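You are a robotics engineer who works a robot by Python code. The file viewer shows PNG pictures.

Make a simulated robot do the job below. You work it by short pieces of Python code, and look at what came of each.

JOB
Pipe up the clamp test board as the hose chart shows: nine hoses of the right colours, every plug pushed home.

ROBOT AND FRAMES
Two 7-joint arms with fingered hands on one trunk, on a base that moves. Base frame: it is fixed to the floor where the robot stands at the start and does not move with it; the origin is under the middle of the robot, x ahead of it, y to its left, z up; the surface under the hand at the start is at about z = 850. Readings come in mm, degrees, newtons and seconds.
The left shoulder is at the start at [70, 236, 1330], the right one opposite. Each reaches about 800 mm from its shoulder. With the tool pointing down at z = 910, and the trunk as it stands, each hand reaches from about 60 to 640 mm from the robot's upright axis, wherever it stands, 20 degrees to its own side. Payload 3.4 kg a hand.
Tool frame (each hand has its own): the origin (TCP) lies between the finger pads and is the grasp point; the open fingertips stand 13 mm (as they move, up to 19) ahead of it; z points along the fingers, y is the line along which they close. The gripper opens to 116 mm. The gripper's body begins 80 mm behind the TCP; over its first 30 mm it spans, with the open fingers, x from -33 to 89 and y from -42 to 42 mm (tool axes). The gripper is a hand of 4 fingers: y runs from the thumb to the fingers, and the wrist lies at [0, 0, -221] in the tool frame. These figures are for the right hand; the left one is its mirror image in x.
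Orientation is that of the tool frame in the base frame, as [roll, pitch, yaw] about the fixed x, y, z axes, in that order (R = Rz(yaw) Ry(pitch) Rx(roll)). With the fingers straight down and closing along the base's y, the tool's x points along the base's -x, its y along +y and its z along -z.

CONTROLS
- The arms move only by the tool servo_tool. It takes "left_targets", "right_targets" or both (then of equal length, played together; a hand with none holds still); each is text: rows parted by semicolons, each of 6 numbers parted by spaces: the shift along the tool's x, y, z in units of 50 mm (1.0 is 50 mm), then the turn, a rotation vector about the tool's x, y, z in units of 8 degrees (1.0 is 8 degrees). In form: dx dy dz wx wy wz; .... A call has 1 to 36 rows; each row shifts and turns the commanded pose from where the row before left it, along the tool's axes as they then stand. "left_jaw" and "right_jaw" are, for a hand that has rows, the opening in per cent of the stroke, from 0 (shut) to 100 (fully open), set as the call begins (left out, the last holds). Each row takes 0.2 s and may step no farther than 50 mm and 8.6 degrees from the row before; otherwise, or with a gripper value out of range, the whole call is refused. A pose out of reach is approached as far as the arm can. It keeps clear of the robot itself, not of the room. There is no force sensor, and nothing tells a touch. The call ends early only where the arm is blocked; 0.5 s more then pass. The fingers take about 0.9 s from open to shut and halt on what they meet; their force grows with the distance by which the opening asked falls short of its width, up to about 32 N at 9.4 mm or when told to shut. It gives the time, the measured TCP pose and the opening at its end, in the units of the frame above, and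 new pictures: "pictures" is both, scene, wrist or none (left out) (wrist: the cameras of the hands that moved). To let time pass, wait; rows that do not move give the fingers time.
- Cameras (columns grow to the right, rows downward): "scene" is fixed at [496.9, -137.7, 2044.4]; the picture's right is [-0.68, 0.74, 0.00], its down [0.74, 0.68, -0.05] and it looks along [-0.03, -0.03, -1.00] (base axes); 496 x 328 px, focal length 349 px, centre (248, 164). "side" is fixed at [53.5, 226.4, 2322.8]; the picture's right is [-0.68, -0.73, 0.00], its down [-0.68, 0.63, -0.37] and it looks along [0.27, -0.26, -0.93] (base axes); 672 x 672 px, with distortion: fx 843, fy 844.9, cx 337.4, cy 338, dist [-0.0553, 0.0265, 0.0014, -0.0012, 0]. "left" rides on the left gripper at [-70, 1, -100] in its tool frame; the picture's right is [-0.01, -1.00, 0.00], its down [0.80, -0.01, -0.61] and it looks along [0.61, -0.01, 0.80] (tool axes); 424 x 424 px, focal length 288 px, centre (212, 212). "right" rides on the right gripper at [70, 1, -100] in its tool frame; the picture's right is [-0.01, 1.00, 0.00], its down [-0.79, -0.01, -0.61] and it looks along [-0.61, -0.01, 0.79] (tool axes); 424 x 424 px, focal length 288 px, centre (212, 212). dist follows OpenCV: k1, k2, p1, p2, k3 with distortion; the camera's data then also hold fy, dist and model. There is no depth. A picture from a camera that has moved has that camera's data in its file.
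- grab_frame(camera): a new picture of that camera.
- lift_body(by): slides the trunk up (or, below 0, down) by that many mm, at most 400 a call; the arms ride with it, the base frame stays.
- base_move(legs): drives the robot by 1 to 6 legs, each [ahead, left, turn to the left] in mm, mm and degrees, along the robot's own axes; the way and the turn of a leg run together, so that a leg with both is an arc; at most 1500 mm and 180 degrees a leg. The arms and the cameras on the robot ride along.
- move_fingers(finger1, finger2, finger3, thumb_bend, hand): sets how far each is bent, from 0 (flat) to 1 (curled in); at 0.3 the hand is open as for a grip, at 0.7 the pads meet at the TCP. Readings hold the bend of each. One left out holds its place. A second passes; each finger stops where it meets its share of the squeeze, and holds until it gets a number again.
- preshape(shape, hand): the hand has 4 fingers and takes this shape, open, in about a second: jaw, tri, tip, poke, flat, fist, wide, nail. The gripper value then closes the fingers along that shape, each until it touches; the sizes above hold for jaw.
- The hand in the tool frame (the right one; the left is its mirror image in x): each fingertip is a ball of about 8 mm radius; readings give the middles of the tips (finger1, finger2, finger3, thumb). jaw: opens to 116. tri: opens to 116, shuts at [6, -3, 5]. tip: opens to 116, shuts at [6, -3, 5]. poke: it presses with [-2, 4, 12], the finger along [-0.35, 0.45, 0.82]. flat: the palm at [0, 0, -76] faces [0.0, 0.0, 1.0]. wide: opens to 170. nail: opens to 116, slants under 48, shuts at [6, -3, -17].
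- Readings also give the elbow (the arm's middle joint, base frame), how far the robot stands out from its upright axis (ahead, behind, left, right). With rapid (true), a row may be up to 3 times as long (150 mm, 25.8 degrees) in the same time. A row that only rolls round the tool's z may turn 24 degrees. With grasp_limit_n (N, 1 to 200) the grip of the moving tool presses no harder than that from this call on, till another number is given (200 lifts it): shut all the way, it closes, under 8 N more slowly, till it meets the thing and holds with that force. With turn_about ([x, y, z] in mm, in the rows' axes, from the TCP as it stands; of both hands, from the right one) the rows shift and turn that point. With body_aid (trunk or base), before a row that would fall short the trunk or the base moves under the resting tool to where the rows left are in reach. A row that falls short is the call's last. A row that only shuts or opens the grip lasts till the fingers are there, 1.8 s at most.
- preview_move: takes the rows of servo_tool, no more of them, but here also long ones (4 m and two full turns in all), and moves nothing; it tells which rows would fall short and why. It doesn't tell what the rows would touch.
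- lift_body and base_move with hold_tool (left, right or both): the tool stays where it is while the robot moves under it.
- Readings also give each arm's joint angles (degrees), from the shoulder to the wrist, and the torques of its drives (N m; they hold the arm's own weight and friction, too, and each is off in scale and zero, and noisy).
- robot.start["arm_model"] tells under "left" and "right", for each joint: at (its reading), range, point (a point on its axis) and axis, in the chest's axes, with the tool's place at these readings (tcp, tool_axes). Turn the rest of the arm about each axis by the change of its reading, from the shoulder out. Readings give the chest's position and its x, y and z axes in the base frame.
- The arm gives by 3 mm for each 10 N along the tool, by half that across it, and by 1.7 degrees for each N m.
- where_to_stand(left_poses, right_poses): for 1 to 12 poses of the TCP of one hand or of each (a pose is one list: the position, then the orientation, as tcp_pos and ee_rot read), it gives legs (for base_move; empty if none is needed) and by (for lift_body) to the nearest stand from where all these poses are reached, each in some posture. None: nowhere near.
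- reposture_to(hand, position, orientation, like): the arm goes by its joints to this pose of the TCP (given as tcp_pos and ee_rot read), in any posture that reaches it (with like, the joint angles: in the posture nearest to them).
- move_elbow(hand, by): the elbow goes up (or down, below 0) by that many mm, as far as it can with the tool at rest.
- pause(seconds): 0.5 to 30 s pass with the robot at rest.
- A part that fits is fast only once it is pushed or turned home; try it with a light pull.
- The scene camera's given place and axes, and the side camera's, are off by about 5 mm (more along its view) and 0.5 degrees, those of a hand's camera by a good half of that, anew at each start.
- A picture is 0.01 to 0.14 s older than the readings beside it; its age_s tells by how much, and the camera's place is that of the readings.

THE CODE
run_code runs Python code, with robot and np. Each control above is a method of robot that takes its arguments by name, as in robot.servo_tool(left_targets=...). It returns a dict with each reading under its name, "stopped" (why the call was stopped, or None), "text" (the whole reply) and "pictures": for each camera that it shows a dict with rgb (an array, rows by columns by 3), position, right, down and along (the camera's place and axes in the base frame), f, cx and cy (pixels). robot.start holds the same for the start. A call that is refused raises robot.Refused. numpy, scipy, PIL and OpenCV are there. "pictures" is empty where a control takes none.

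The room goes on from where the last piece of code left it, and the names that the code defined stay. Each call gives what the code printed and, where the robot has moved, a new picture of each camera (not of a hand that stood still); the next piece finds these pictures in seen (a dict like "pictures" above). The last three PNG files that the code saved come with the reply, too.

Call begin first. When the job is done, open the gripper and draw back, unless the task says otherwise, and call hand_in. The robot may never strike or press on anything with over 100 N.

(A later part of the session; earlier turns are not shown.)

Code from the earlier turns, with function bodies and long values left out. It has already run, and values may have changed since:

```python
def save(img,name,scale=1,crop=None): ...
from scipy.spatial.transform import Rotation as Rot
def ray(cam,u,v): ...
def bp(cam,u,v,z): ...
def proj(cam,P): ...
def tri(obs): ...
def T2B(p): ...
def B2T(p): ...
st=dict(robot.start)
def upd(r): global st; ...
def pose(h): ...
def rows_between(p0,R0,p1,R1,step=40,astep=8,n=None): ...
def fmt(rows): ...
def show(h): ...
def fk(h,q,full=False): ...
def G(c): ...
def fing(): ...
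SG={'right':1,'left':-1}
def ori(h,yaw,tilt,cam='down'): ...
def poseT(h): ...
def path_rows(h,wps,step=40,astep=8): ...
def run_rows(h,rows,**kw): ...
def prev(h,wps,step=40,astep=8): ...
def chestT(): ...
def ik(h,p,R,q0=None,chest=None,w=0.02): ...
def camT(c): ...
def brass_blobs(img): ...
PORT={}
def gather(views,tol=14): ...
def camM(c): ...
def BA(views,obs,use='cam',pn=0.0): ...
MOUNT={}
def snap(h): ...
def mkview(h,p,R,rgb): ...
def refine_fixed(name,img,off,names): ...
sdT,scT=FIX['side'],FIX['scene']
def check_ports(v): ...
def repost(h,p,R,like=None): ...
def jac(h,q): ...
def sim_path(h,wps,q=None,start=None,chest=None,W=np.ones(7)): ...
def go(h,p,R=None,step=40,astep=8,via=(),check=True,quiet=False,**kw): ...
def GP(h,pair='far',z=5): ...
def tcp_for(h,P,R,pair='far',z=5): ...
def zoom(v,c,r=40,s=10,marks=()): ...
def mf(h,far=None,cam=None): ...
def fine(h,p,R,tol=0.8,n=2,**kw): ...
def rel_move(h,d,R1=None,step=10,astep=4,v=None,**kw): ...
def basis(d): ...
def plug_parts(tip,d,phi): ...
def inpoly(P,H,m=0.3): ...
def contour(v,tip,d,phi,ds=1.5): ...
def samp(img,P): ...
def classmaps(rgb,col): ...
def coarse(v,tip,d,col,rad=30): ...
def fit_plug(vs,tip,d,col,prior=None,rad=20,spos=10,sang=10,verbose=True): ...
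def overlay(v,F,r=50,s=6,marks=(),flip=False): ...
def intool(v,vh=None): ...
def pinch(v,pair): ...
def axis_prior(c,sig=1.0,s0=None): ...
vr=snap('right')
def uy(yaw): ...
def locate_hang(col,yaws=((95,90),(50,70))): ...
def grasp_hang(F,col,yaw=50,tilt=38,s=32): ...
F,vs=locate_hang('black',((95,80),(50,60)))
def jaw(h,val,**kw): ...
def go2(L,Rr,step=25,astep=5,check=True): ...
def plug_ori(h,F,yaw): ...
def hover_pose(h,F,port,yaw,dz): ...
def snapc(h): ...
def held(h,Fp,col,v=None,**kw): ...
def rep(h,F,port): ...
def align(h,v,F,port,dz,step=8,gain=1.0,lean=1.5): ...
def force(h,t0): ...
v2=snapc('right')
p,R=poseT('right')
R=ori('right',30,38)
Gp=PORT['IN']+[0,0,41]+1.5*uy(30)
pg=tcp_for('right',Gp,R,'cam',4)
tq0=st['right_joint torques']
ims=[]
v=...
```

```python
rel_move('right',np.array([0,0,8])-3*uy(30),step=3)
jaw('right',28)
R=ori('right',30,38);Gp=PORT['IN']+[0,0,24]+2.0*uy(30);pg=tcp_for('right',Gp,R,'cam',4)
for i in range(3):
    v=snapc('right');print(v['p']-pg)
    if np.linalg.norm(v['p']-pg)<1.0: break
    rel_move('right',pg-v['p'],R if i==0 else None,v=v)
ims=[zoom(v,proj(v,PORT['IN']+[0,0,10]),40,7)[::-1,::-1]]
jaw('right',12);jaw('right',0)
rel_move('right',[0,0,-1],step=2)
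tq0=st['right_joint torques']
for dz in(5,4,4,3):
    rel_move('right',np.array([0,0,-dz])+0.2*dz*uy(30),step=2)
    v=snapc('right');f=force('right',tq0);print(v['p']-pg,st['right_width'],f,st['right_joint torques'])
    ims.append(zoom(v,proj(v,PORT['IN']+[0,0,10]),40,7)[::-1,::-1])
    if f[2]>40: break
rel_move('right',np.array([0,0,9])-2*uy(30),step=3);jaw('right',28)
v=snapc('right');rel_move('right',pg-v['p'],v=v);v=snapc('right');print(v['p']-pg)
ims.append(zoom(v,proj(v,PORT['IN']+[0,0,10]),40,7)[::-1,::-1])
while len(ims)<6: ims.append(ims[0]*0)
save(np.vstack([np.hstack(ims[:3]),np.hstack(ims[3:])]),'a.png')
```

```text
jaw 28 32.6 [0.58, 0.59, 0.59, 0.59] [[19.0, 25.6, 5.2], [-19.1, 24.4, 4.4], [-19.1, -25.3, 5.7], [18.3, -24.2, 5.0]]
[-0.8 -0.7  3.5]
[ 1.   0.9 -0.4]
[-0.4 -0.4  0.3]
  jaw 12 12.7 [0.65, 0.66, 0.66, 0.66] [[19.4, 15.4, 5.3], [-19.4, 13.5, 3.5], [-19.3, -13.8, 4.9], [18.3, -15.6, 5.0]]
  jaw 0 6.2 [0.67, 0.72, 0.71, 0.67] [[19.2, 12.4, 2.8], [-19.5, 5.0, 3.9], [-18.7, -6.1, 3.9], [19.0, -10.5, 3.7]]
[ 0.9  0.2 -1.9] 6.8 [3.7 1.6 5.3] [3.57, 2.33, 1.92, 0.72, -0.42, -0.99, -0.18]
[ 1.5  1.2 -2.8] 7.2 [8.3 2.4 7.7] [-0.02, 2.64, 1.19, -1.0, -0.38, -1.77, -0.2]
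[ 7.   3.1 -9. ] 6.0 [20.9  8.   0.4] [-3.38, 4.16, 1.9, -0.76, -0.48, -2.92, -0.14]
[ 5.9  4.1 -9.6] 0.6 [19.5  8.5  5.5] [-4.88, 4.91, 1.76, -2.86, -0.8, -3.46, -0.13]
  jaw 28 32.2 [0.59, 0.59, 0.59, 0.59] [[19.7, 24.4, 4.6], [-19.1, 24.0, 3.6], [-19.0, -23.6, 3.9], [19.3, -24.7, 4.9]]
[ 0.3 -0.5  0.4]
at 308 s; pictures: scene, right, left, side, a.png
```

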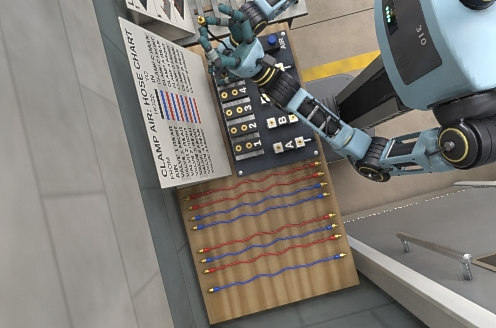

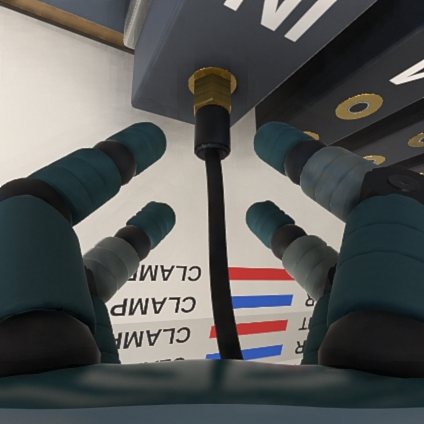

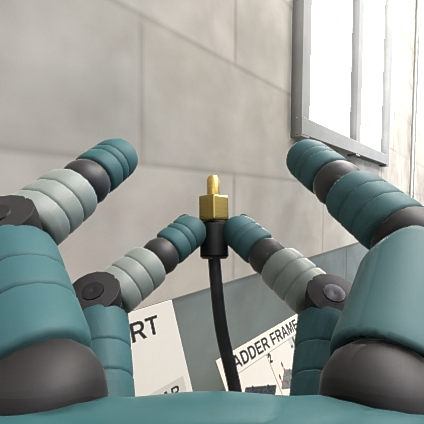

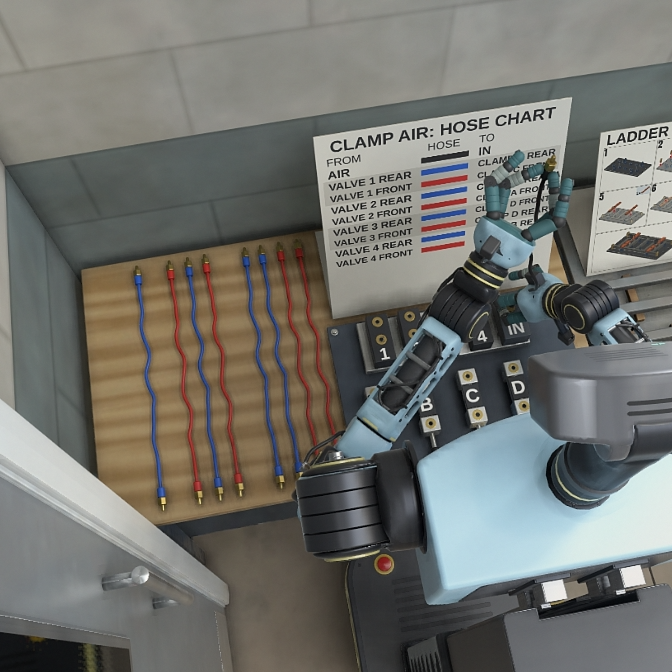

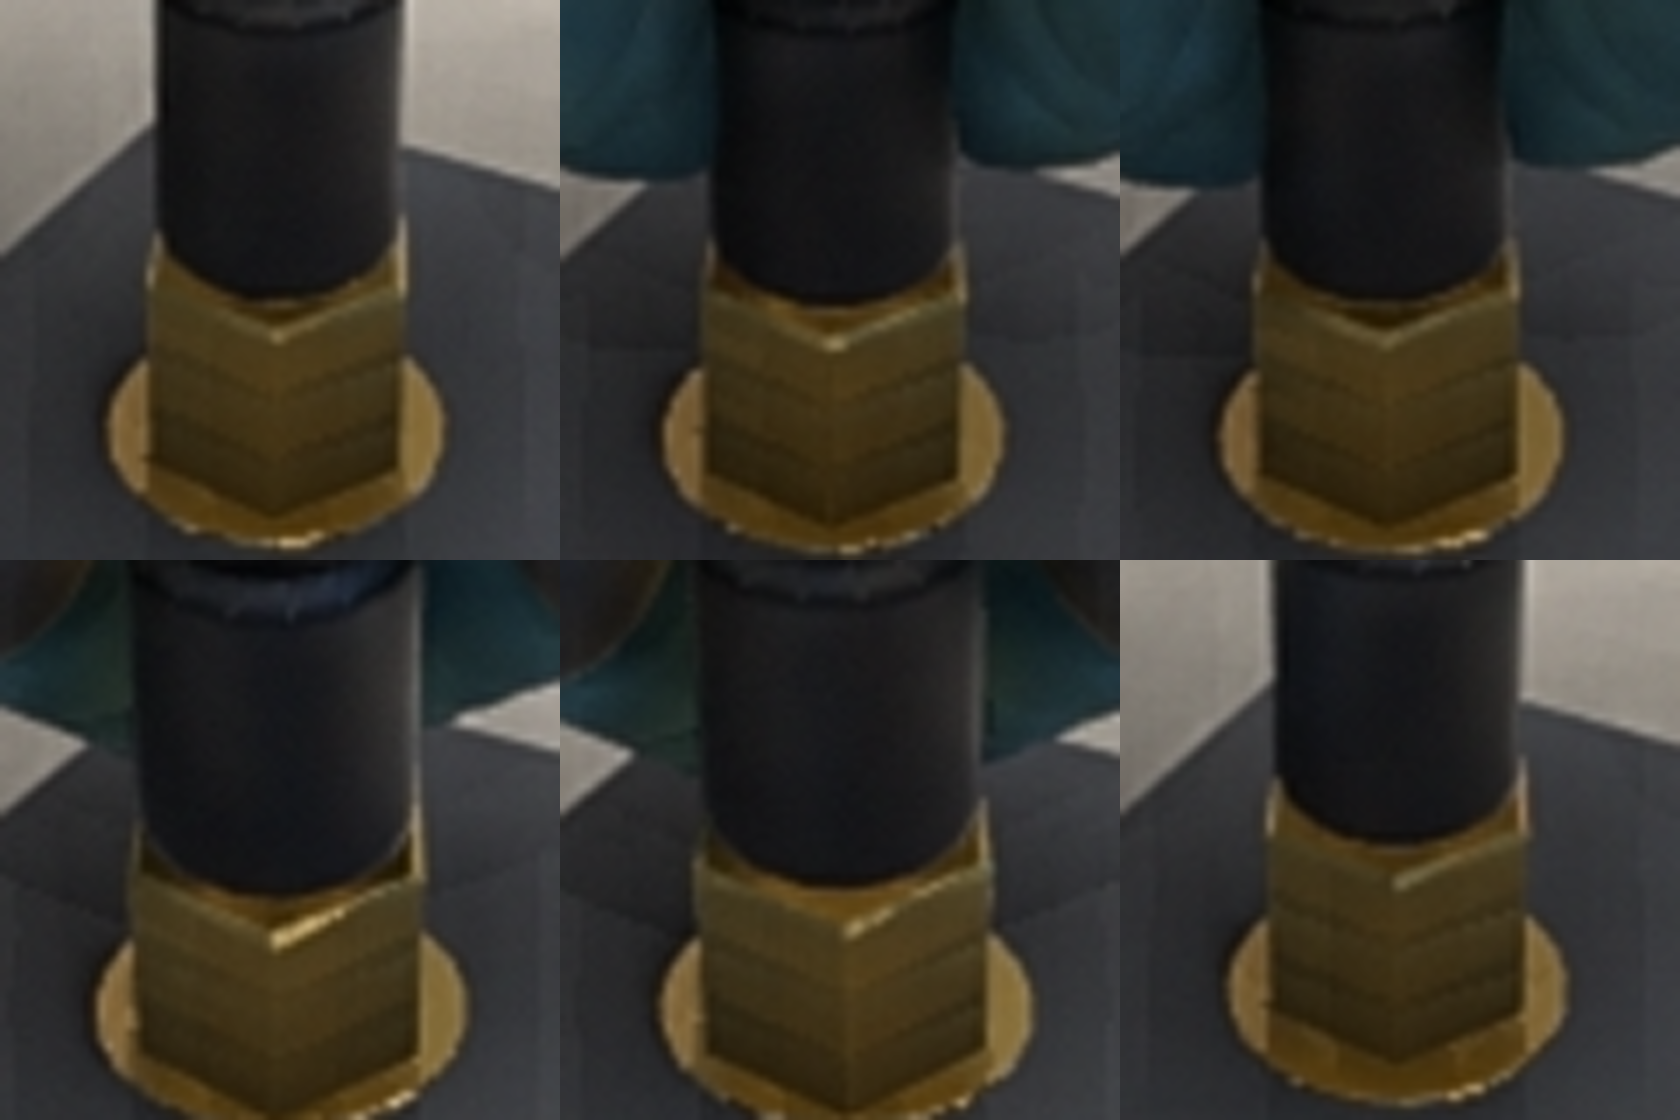

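```python
jaw('right',38)
p,R=poseT('right');go('right',p-40*uy(30)+[0,0,5],None,step=15)
vs=[]
for yaw,up in((30,57),(75,50)):
    R=ori('right',yaw,55);cam=PORT['IN']+[0,0,up]-150*uy(yaw)
    go('right',cam-R@MOUNT['right'][0],R,step=20,astep=5);show('right');vs.append(snapc('right'))
save(np.hstack([zoom(v,proj(v,PORT['IN']+[0,0,12]),40,9)[::-1,::-1] for v in [v2]+vs]),'a.png',0.8)
print([v['cp'] for v in vs])
```

```text
jaw 38 43.3 [0.55, 0.55, 0.55, 0.55] [[19.1, 30.5, 4.9], [-19.1, 28.8, 5.6], [-18.6, -30.1, 3.9], [19.3, -29.7, 4.1]]
right T [ 456.2 -209.6  962.1] x [-0.5, -0.29, -0.82] z [0.71, 0.41, -0.58] w 43.3 q [-17.4, 30.3, -19.5, 105.7, 32.4, -24.0, -103.7] elb [  26.7 -414.8 1181.6]
right T [ 476.1 -226.2  956.3] x [-0.15, -0.54, -0.83] z [0.21, 0.8, -0.56] w 43.3 q [60.8, 50.2, -112.6, 73.1, -3.3, 35.7, -35.9] elb [ 239.5 -476.4 1311.1]
[[], []]
at 314 s; pictures: scene, right, side, a.png
```

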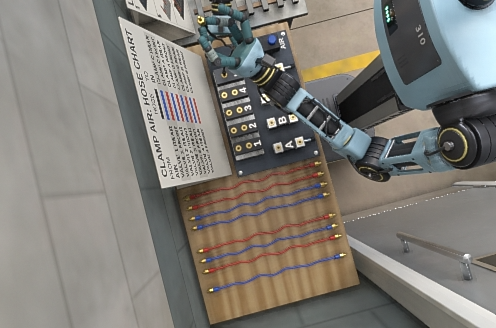

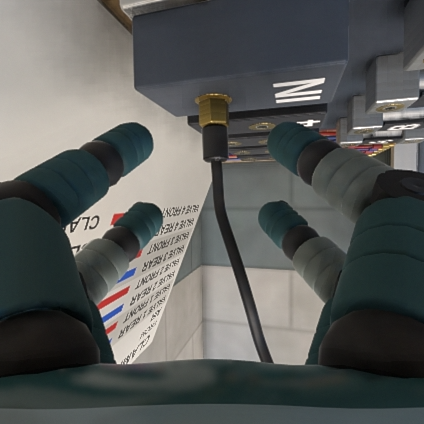

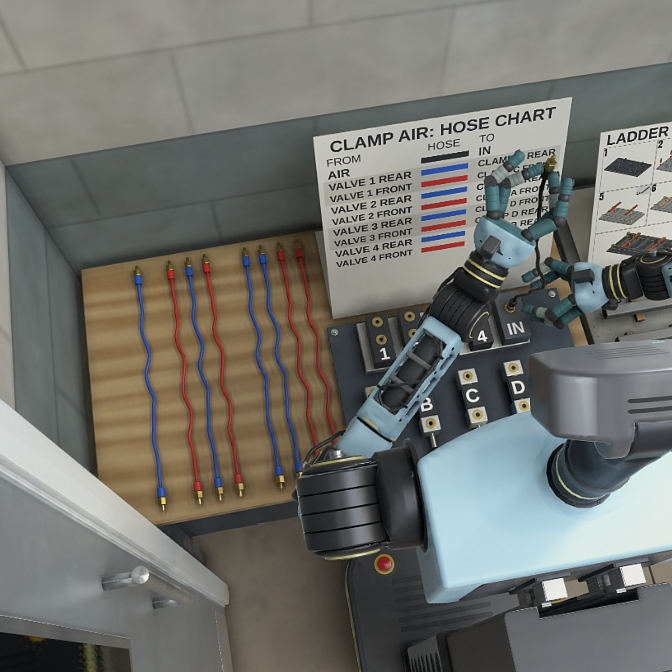

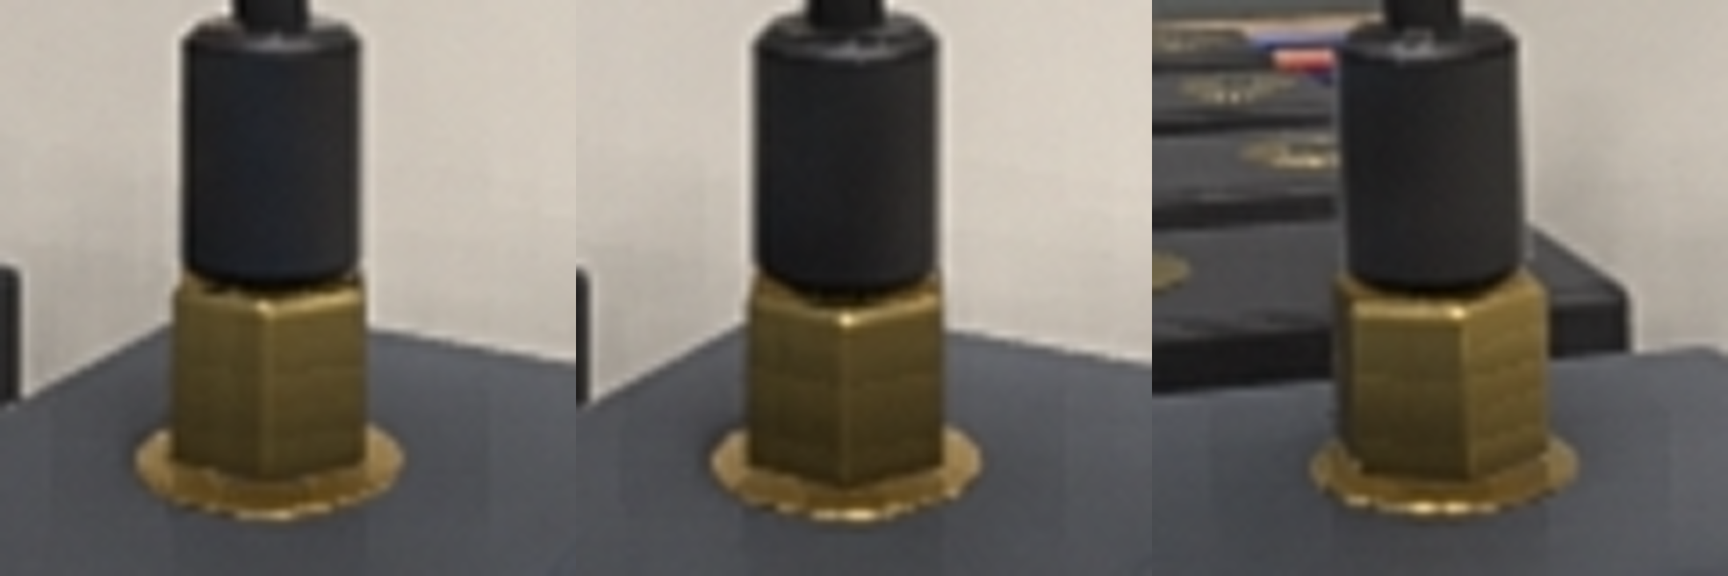

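```python
print('knob',tri([(sdT,575.5,392),(scT,272,39.5)]))
p,R=poseT('right');go('right',p-50*uy(75)+[0,0,50],None,step=20)
go('right',[400,-440,1020],ori('right',80,35),step=25,astep=6,right_jaw=100);show('right')
def rollz(R,a): return R@Rot.from_euler('z',a,degrees=True).as_matrix()
vl=snap('left');c=pinch(vl,'far');d=np.array([-np.sin(.57),0,np.cos(.57)])
FL=fit_plug([intool(vl)],c+30*d,d,'black',axis_prior(c,1.5),rad=10,sang=20);print(FL,np.degrees(np.arctan2(-FL['d'][0],FL['d'][2])))
for yaw in(-30,-45,-60):
    pL,RL=hover_pose('left',FL,'AIR',yaw,45)
    wps=[([460,-190,1270],rollz(ori('left',-45,100,'up'),45)),([410,-230,1170],rollz(ori('left',-45,75,'up'),100)),([370,-255,1080],rollz(ori('left',yaw,50,'up'),150)),(pL,RL)]
    print(yaw,pL,sim_path('left',wps)[-1],prev('left',wps,30,8)[:300])
```

```text
knob (array([ 303.6, -268.3,  914.3]), [0.5, 0.5])
right T [ 398.9 -442.1 1019. ] x [-0.14, -0.81, -0.57] z [0.1, 0.56, -0.82] w 115.8 q [84.5, 80.8, -124.4, 85.2, -41.6, 51.1, -16.6] elb [ 138.3 -548.1 1393.5]
{'tip': array([ 1.1, -0.3, 27.1]), 'd': array([-0.7,  0. ,  0.7]), 'phi': np.float64(0.0031138404047133584), 'sc': [0.93]} 42.53344460394883
-30 [ 337.2 -257.7  964.6] (array([ 27.6,  -9.6, -93.5,  76.2, -12.3, -68.2, -19.1]), array([ 199.8,  113.4, 1181. ]), np.float64(1.8074166394464594e-06)) every row is in reach
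left fingertips at the last pose, as now bent (base frame): [[103.0, -408.0, 946.0], [137.0, -421.0, 974.0], [159.0, -411.0, 973.0], [169.0, -375.0, 948.0]]
-45 [ 340.1 -253.6  964.6] (array([ 37.4,  -2.8, -99.3,  83. ,  -1. , -58.1, -26.1]), array([ 240.3,  145.6, 1197.9]), np.float64(9.862377143354166e-07)) every row is in reach
left fingertips at the last pose, as now bent (base frame): [[107.0, -396.0, 946.0], [137.0, -418.0, 973.0], [161.0, -413.0, 973.0], [180.0, -382.0, 948.0]]
-60 [ 343.9 -250.4  964.6] (array([  48.9,    0.9, -106.6,   85.4,   11.3,  -44.8,  -33.2]), array([ 280. ,  163.6, 1230.5]), np.float64(6.479911532457918e-07)) every row is in reach
left fingertips at the last pose, as now bent (base frame): [[114.0, -386.0, 946.0], [137.0, -414.0, 973.0], [161.0, -416.0, 973.0], [188.0, -391.0, 948.0]]
at 318 s; pictures: scene, right, side
```

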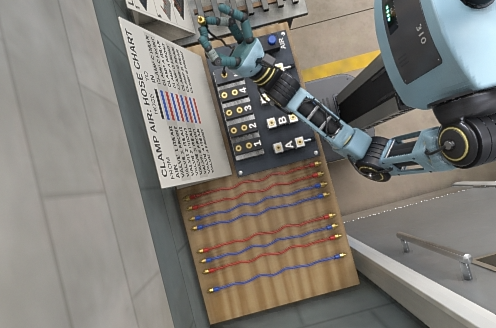

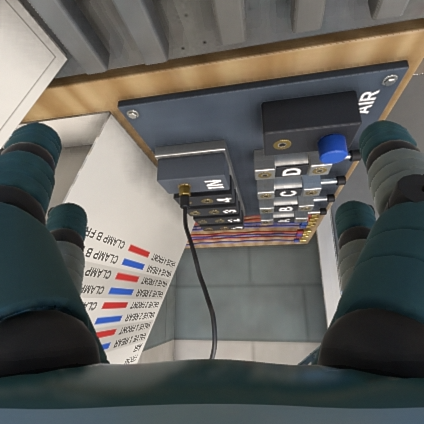

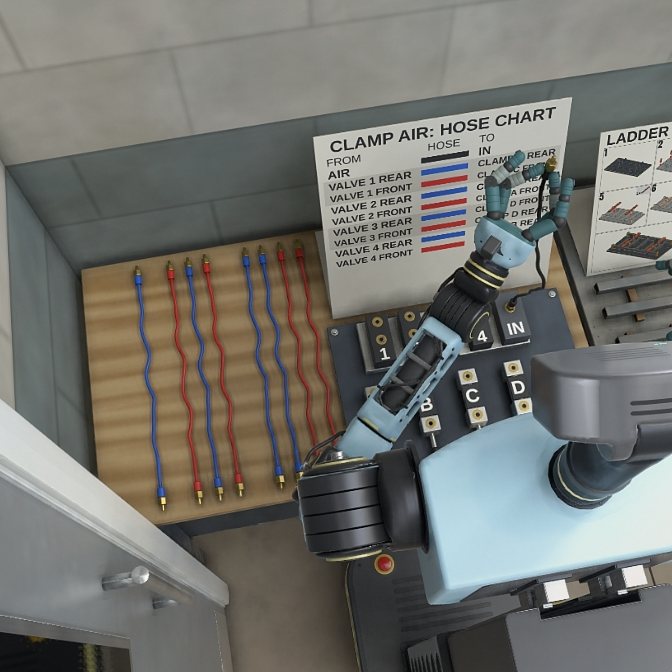

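```python
pL,RL=hover_pose('left',FL,'AIR',-10,50)
wps=[([460,-190,1270],rollz(ori('left',-45,100,'up'),45)),([410,-230,1170],rollz(ori('left',-40,80,'up'),100)),([370,-255,1080],rollz(ori('left',-30,55,'up'),150)),(pL,RL)]
print(sim_path('left',wps)[-1],prev('left',wps,30,8)[:300])
go('left',*wps[-1],via=wps[:-1],step=25,astep=8);show('left')
def held2(h,Fp,col,**kw):
    o='right' if h=='left' else 'left'
    v=snapc(h);w=snapc(o);k=dict(rad=12,spos=5,sang=8);k.update(kw)
    F=fit_plug([intool(v),intool(w,v)],Fp['tip'],Fp['d'],col,**k)
    F['wt']=v['p']+v['R']@F['tip'];F['wd']=v['R']@F['d'];return v,w,F
vl,vr,F4=held2('left',FL,'black');rep('left',F4,'AIR');print(F4['sc'],vl['cp'],vr['cp'])
save(np.hstack([overlay(intool(vl),F4,70,5,flip=True),overlay(intool(vr,vl),F4,50,7,flip=True)]),'a.png')
```

```text
(array([ 13.3, -23. , -81.1,  60.8, -32.3, -75.5, -12. ]), array([ 137.7,   55. , 1183.1]), np.float64(2.624737312530379)) left hand would fall short: row 24, 25, 26 (row 24: the arm would meet the robot's body; short by 10.0 mm and 2.0 degrees; no clear posture reaches the last pose from here; it does with the base -71.0 mm ahead and -71.0 to the left; it does with the tool turned by [-16.0, 16.0, -20.0] degrees about 
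Traceback (most recent call last):
  File "code53", line 4, in <module>
    go('left',*wps[-1],via=wps[:-1],step=25,astep=8);show('left')
    ~~^^^^^^^^^^^^^^^^^^^^^^^^^^^^^^^^^^^^^^^^^^^^^^
  File "code20", line 11, in go
    if 'would fall short' in t: raise RuntimeError(t.split('\n')[0])
                                ^^^^^^^^^^^^^^^^^^^^^^^^^^^^^^^^^^^^
RuntimeError: left hand would fall short: row 25, 26, 27 (row 25: the arm would meet the robot's body; short by 12.0 mm and 3.0 degrees; no clear posture reaches the last pose from here; it does with the base -71.0 mm ahead and -71.0 to the left; it does with the tool turned by [-16.0, 16.0, -20.0] degrees about the base axes; with body_aid the robot looks for a place from which the rows are in reach)
at 318 s; pictures: scene, side
```

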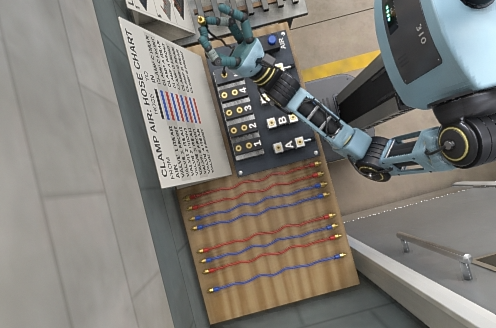

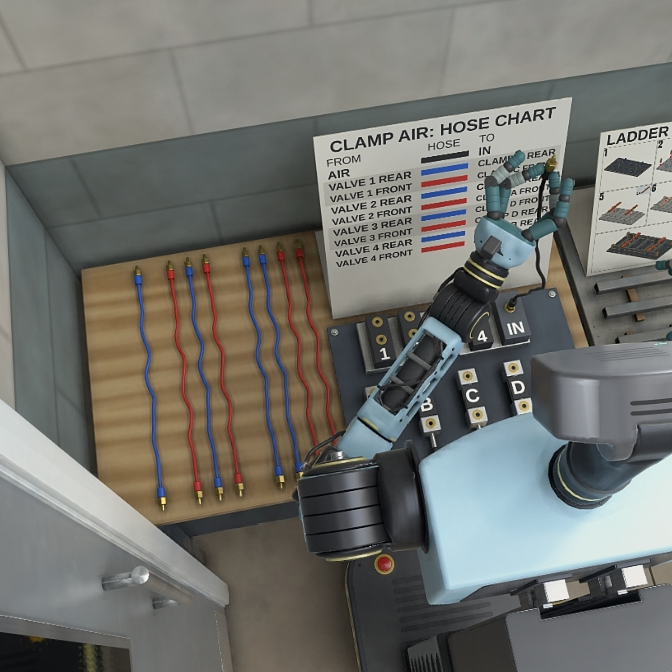

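```python
upd(robot.base_move(legs=[[-60,0,0],[0,-120,0]],hold_tool='both'));print(chestT()[0]);show('left');show('right')
print(sim_path('left',wps)[-1],prev('left',wps,30,8)[:300])
go('left',*wps[-1],via=wps[:-1],step=25,astep=8);show('left')
def held2(h,Fp,col,**kw):
    o='right' if h=='left' else 'left'
    v=snapc(h);w=snapc(o);k=dict(rad=12,spos=5,sang=8);k.update(kw)
    F=fit_plug([intool(v),intool(w,v)],Fp['tip'],Fp['d'],col,**k)
    F['wt']=v['p']+v['R']@F['tip'];F['wd']=v['R']@F['d'];return v,w,F
vl,vr,F4=held2('left',FL,'black');rep('left',F4,'AIR');print(F4['sc'],vl['cp'],vr['cp'])
save(np.hstack([overlay(intool(vl),F4,70,5,flip=True),overlay(intool(vr,vl),F4,50,7,flip=True)]),'a.png')
```

```text
[ -50.  -163.6 1412.6]
left T [ 489.6 -155.4 1349.1] x [0.41, -0.41, -0.82] z [0.58, -0.58, 0.57] w 59.3 q [20.7, 25.0, -40.1, 103.6, 29.5, 22.7, 93.8] elb [ 129.4  168.4 1182. ]
right T [ 398.9 -441.4 1019.9] x [-0.14, -0.81, -0.57] z [0.1, 0.56, -0.82] w 115.8 q [88.8, 65.1, -127.6, 90.5, -43.9, 39.2, 1.1] elb [ 149.3 -639.6 1392. ]
(array([ 31.8,   3.2, -90.3,  88.4, -10.7, -80.1,  -6.9]), array([ 162.7,   57.8, 1179.2]), np.float64(2.526774854840473e-06)) every row is in reach
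left fingertips at the last pose, as now bent (base frame): [[102.0, -425.0, 953.0], [140.0, -426.0, 980.0], [156.0, -409.0, 980.0], [153.0, -372.0, 954.0]]
left T [ 336.8 -266.   968.1] x [0.72, -0.15, 0.68] z [0.67, -0.09, -0.74] w 59.3 q [30.8, 3.5, -89.6, 88.8, -11.8, -80.2, -7.6] elb [ 158.8   59.6 1178. ]
  tip-port [ 2.5 -2.3 48.1] lean [-9.5 -1.6] tool [ 0.6 -0.  27.6] th 51.8 w 59.3
[-0.01, 0.03] [('DR', [-1.2, 0.1]), ('AIR', [-0.5, 0.8])] [('AIR', [0.0, -0.3])]
at 328 s; pictures: scene, left, side, a.png
```

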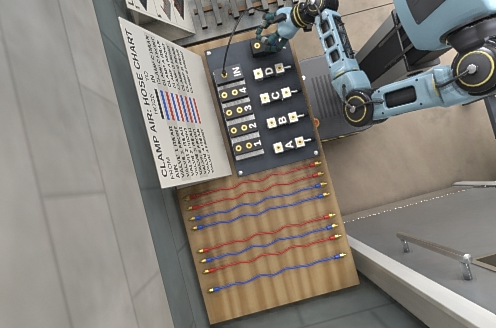

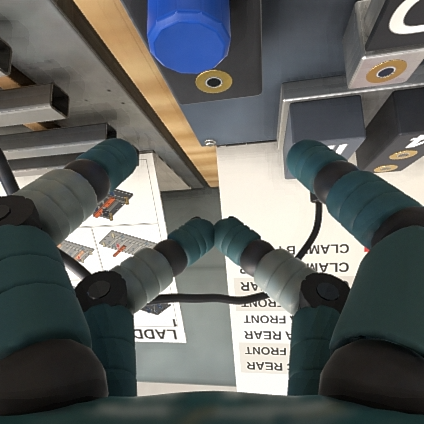

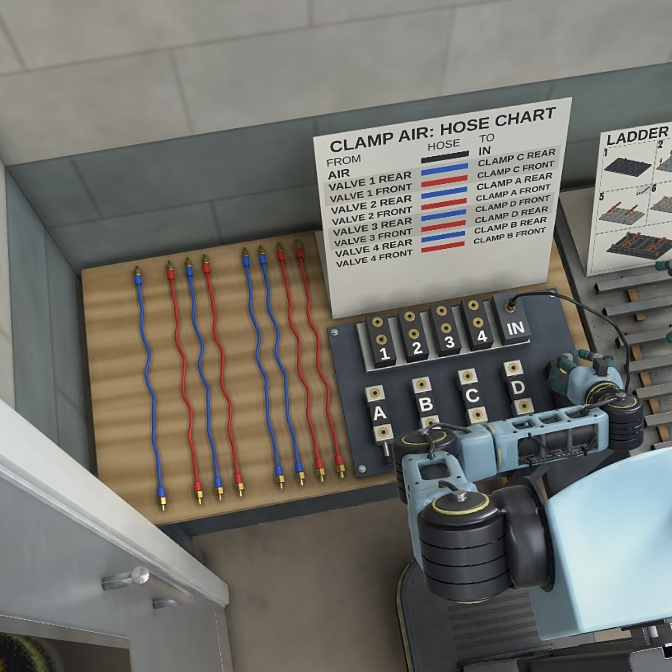

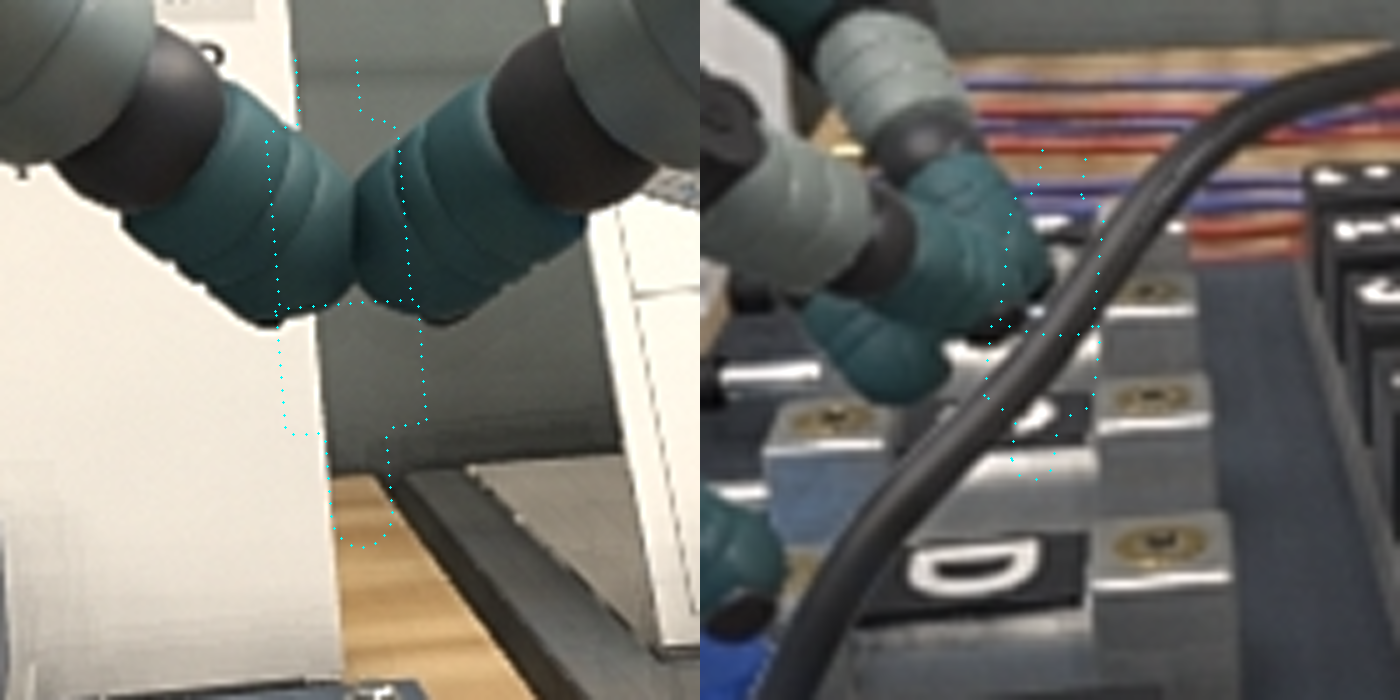

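```python
va=snap('right')
go('left',[330,-150,1080],ori('left',-10,30),step=25)
mf('left',far=0.55)
vb=snap('right');vl=snap('left')
save(np.hstack([va['rgb'][::-1,::-1],vb['rgb'][::-1,::-1]]),'a.png',2)
save(np.hstack([zoom(G('side'),(590,370),90,5),zoom(G('scene'),(255,50),75,6)]),'b.png')
```

```text
fingers [0.5, 0.56, 0.55, 0.5] [[-18.9, 37.4, 4.0], [18.9, 28.9, 4.4], [18.8, -29.1, 4.4], [-18.7, -36.9, 4.8]]
at 331 s; pictures: scene, left, side, a.png, b.png
```

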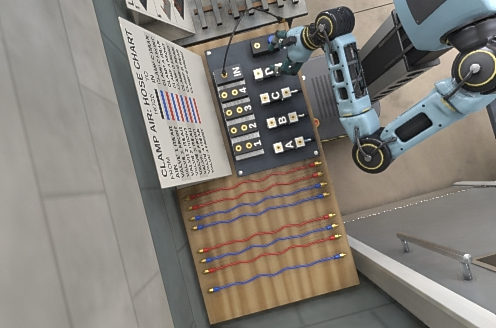

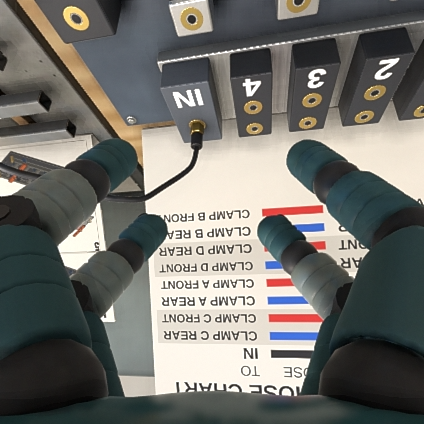

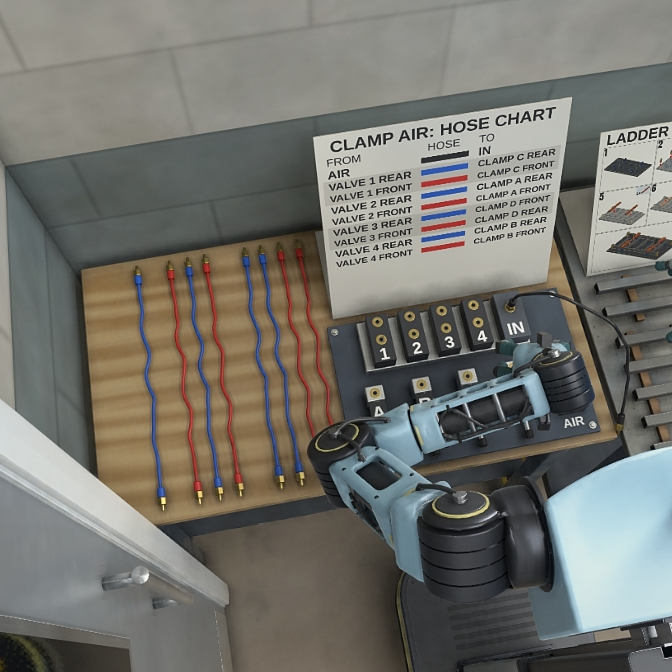

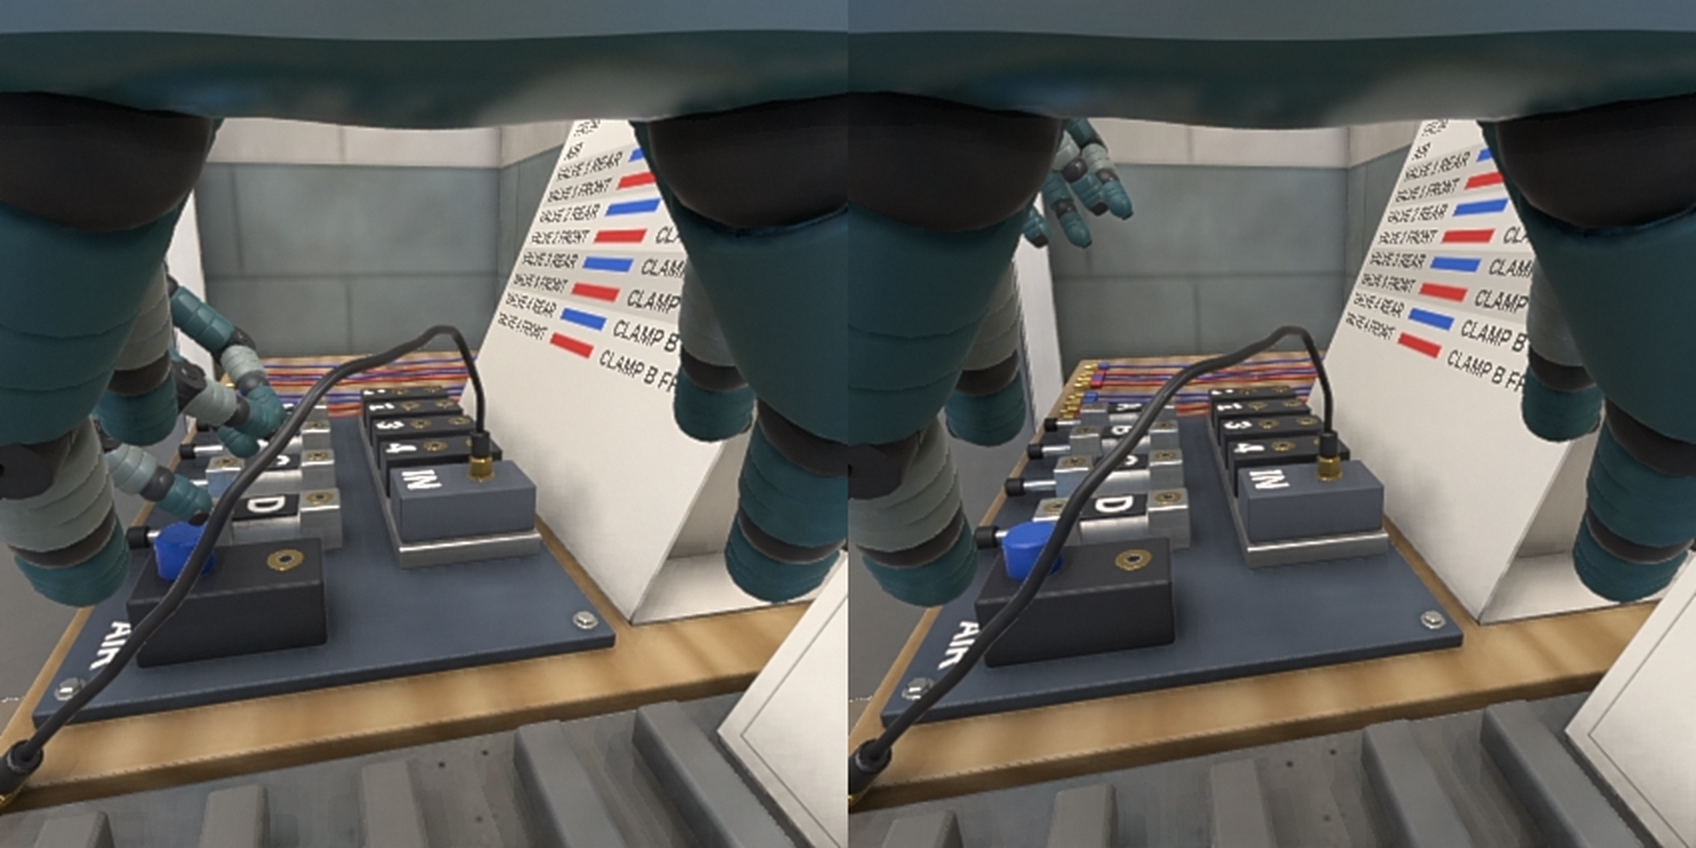

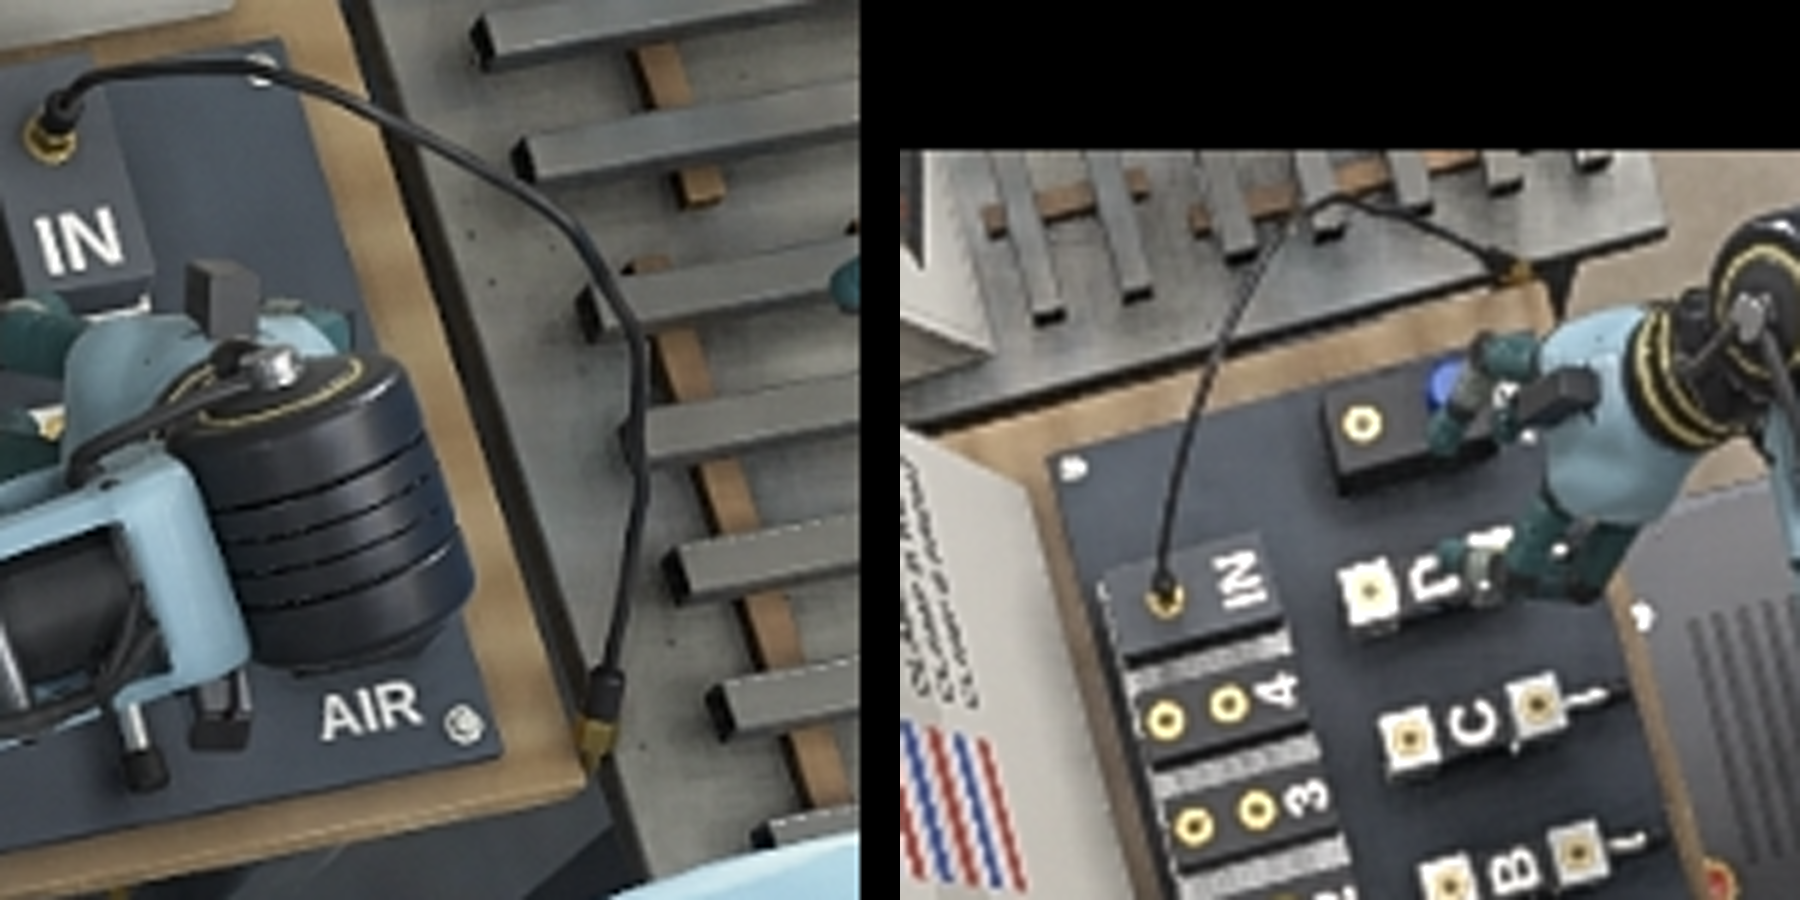

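```python
tp,e=tri([(sdT,618,435),(scT,285.8,20.8)]);rp,e2=tri([(sdT,621.6,414.4),(scT,277.8,17)]);print(tp,e,rp,e2,np.linalg.norm(tp-rp))
d=(tp-rp)/np.linalg.norm(tp-rp);print(np.round(d,2).tolist())
def grasp_R(h,d,cdir,th):
    "hand axes for a plug along d, camera side toward cdir, th degrees between fingers and plug"
    c=np.array(cdir,float);c=c-d*(c@d);c/=np.linalg.norm(c);t=np.radians(th)
    z=d*np.cos(t)-c*np.sin(t);x=(d*np.sin(t)+c*np.cos(t))*SG[h]
    return np.stack([x,np.cross(z,x),z],1)
go('left',[400,100,1120],ori('left',-10,35),step=30);show('left')
Rg=grasp_R('right',d,[-1,-0.2,0.6],38);print(np.round(Rg,2).tolist())
pv=tcp_for('right',tp-32*d-70*Rg[:,2],Rg,'cam',4)
q,e,el=ik('right',pv,Rg,q0=[20,30,-30,100,30,-90,-50]);print(pv,q,e,el)
go('right',[400,-470,1100],None)
print(prev('right',[(pv+[0,0,120],Rg),(pv,Rg)]))
print(sim_path('right',[(pv+[0,0,120],Rg),(pv,Rg)])[-1])
```

```text
[ 229.5 -346.   847. ] [0.6, 0.6] [ 259.  -352.7  876.1] [1.0, 1.0] 41.9600159048373
[-0.7, 0.16, -0.69]
left T [ 402.4   99.1 1119.5] x [0.81, -0.15, 0.57] z [0.56, -0.1, -0.82] w 59.3 q [31.0, 80.9, -53.2, 132.9, 41.8, -55.2, -37.8] elb [  73.   335.  1369.5]
[[-0.99, -0.04, -0.11], [-0.07, 0.97, 0.25], [0.1, 0.26, -0.96]]
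[ 279.3 -368.6  938.4] [ -1.1  38.1 -25.7 106.3  49.4 -85.7 -64.4] 0.0064999149927572235 [  34.6 -560.5 1190.7]
every row is in reach
right fingertips at the last pose, as now bent (base frame): [[50.0, -397.0, 951.0], [83.0, -415.0, 947.0], [17.0, -525.0, 913.0], [-16.0, -506.0, 917.0]]
(array([  86.9,   50. , -137.9,  106.8,  -90.2,   34.3,  136.7]), array([ 200.2, -598.8, 1378.5]), np.float64(6.034156403117534e-06))
at 336 s; pictures: scene, right, left, side
```

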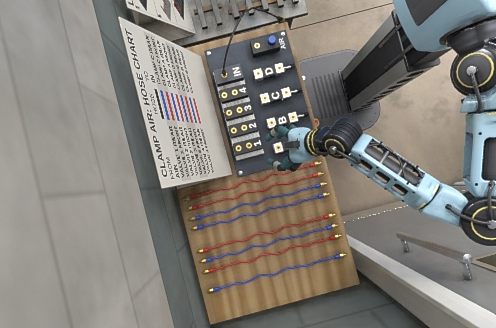

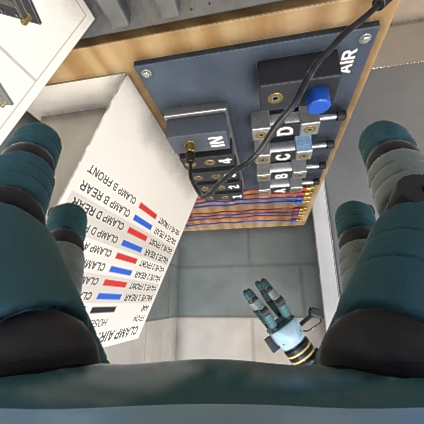

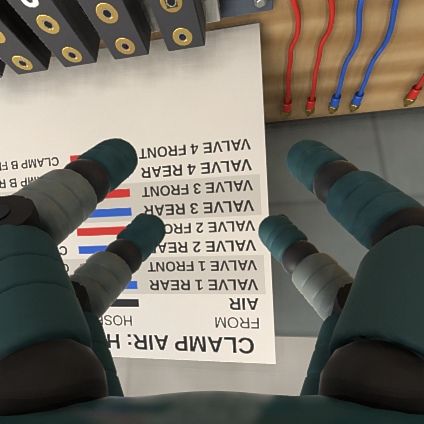

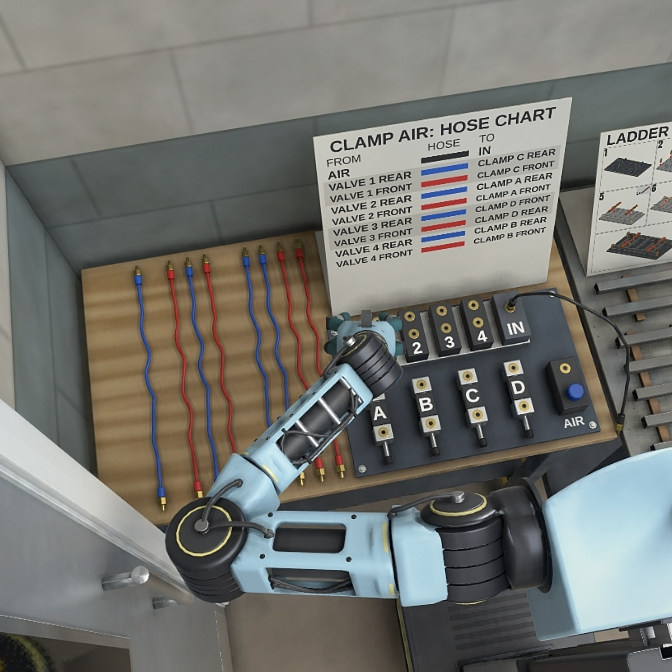

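```python
upd(robot.move_elbow(hand='left',by=-150));show('left')
Rg=grasp_R('right',d,[-1,0.25,0.6],35);print(np.round(Rg,2).tolist())
Gp=tp-32*d
pv=tcp_for('right',Gp+[0,0,190],Rg,'cam',4)
q,e,el=ik('right',pv,Rg,q0=[5,25,-15,110,25,-90,-60]);print(q,e,el)
repost('right',pv,Rg,q)
vs=[]
for off in([-25,35,75],[-25,-35,75]):
    go('right',tcp_for('right',Gp+off,Rg,'cam',4),Rg,step=25);vs.append(snap('right'))
show('right')
F=fit_plug(vs,tp,d,'black',rad=20,spos=6);print(F,np.round(F['d'],2).tolist())
save(np.hstack([overlay(v,F,70,6,flip=True) for v in vs]),'a.png')
```

```text
left T [ 402.6   99.2 1119. ] x [0.81, -0.15, 0.57] z [0.56, -0.1, -0.82] w 59.3 q [-8.6, 45.6, -3.0, 132.7, 34.6, -77.0, -67.7] elb [  21.4  265.9 1216.6]
[[-0.95, 0.23, -0.19], [0.23, 0.97, 0.03], [0.19, -0.01, -0.98]]
[  15.9   39.8  -33.8  122.1   54.  -113.   -26.1] 0.017604818451791432 [  95.6 -565.  1207. ]
Traceback (most recent call last):
  File "code57", line 6, in <module>
    repost('right',pv,Rg,q)
    ~~~~~~^^^^^^^^^^^^^^^^^
  File "code18", line 12, in repost
    r=upd(robot.reposture_to(hand=h,position=[float(x) for x in T2B(p)],orientation=[float(x) for x in Rot.from_matrix(RT@R).as_euler('xyz',degrees=True)],**kw));show(h);return r
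          ~~~~~~~~~~~~~~~~~~^^^^^^^^^^^^^^^^^^^^^^^^^^^^^^^^^^^^^^^^^^^^^^^^^^^^^^^^^^^^^^^^^^^^^^^^^^^^^^^^^^^^^^^^^^^^^^^^^^^^^^^^^^^^^^^^^^^^^^^^^^^^^^^^^^^^
Refused: it found no way there; nothing moved
at 338 s; pictures: scene, side
```

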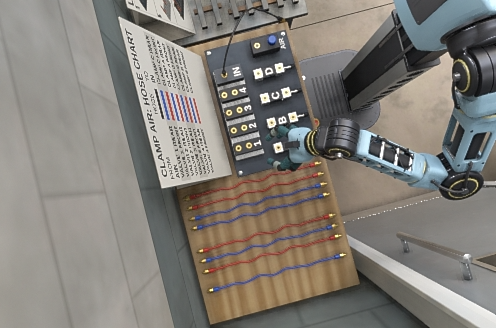

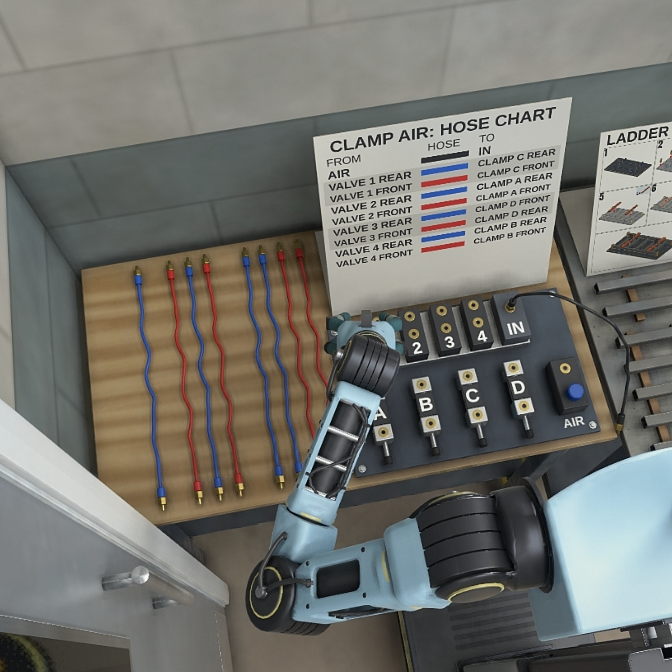

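```python
show('right')
Rn=ori('right',40,35);pn=[400,-400,1130]
print(sim_path('right',[(pn,Rn)])[-1]);go('right',pn,Rn);show('right')
upd(robot.move_elbow(hand='right',by=-200));show('right')
```

```text
right T [ 398.6 -471.6 1100.8] x [-0.14, -0.81, -0.57] z [0.1, 0.56, -0.82] w 115.8 q [99.6, 75.4, -124.2, 96.2, -51.7, 52.7, 9.1] elb [ 108.5 -662.5 1410.6]
(array([ 109.1,   79.3, -130.6,  125.4, -106. ,   35.7,   99.9]), array([  85.3, -666.7, 1418.1]), np.float64(8.990542053385513e-06))
right T [ 400.2 -397.6 1129.6] x [-0.63, -0.53, -0.58] z [0.44, 0.37, -0.82] w 115.8 q [106.2, 80.1, -127.6, 126.1, -107.2, 36.1, 100.2] elb [  82.4 -669.  1416.5]
right T [ 400.1 -397.7 1129.6] x [-0.63, -0.52, -0.58] z [0.44, 0.37, -0.82] w 115.8 q [-1.5, 53.3, -5.9, 125.8, -119.5, 70.4, 81.8] elb [  37.6 -620.4 1248.4]
at 342 s; pictures: scene, right, side
```

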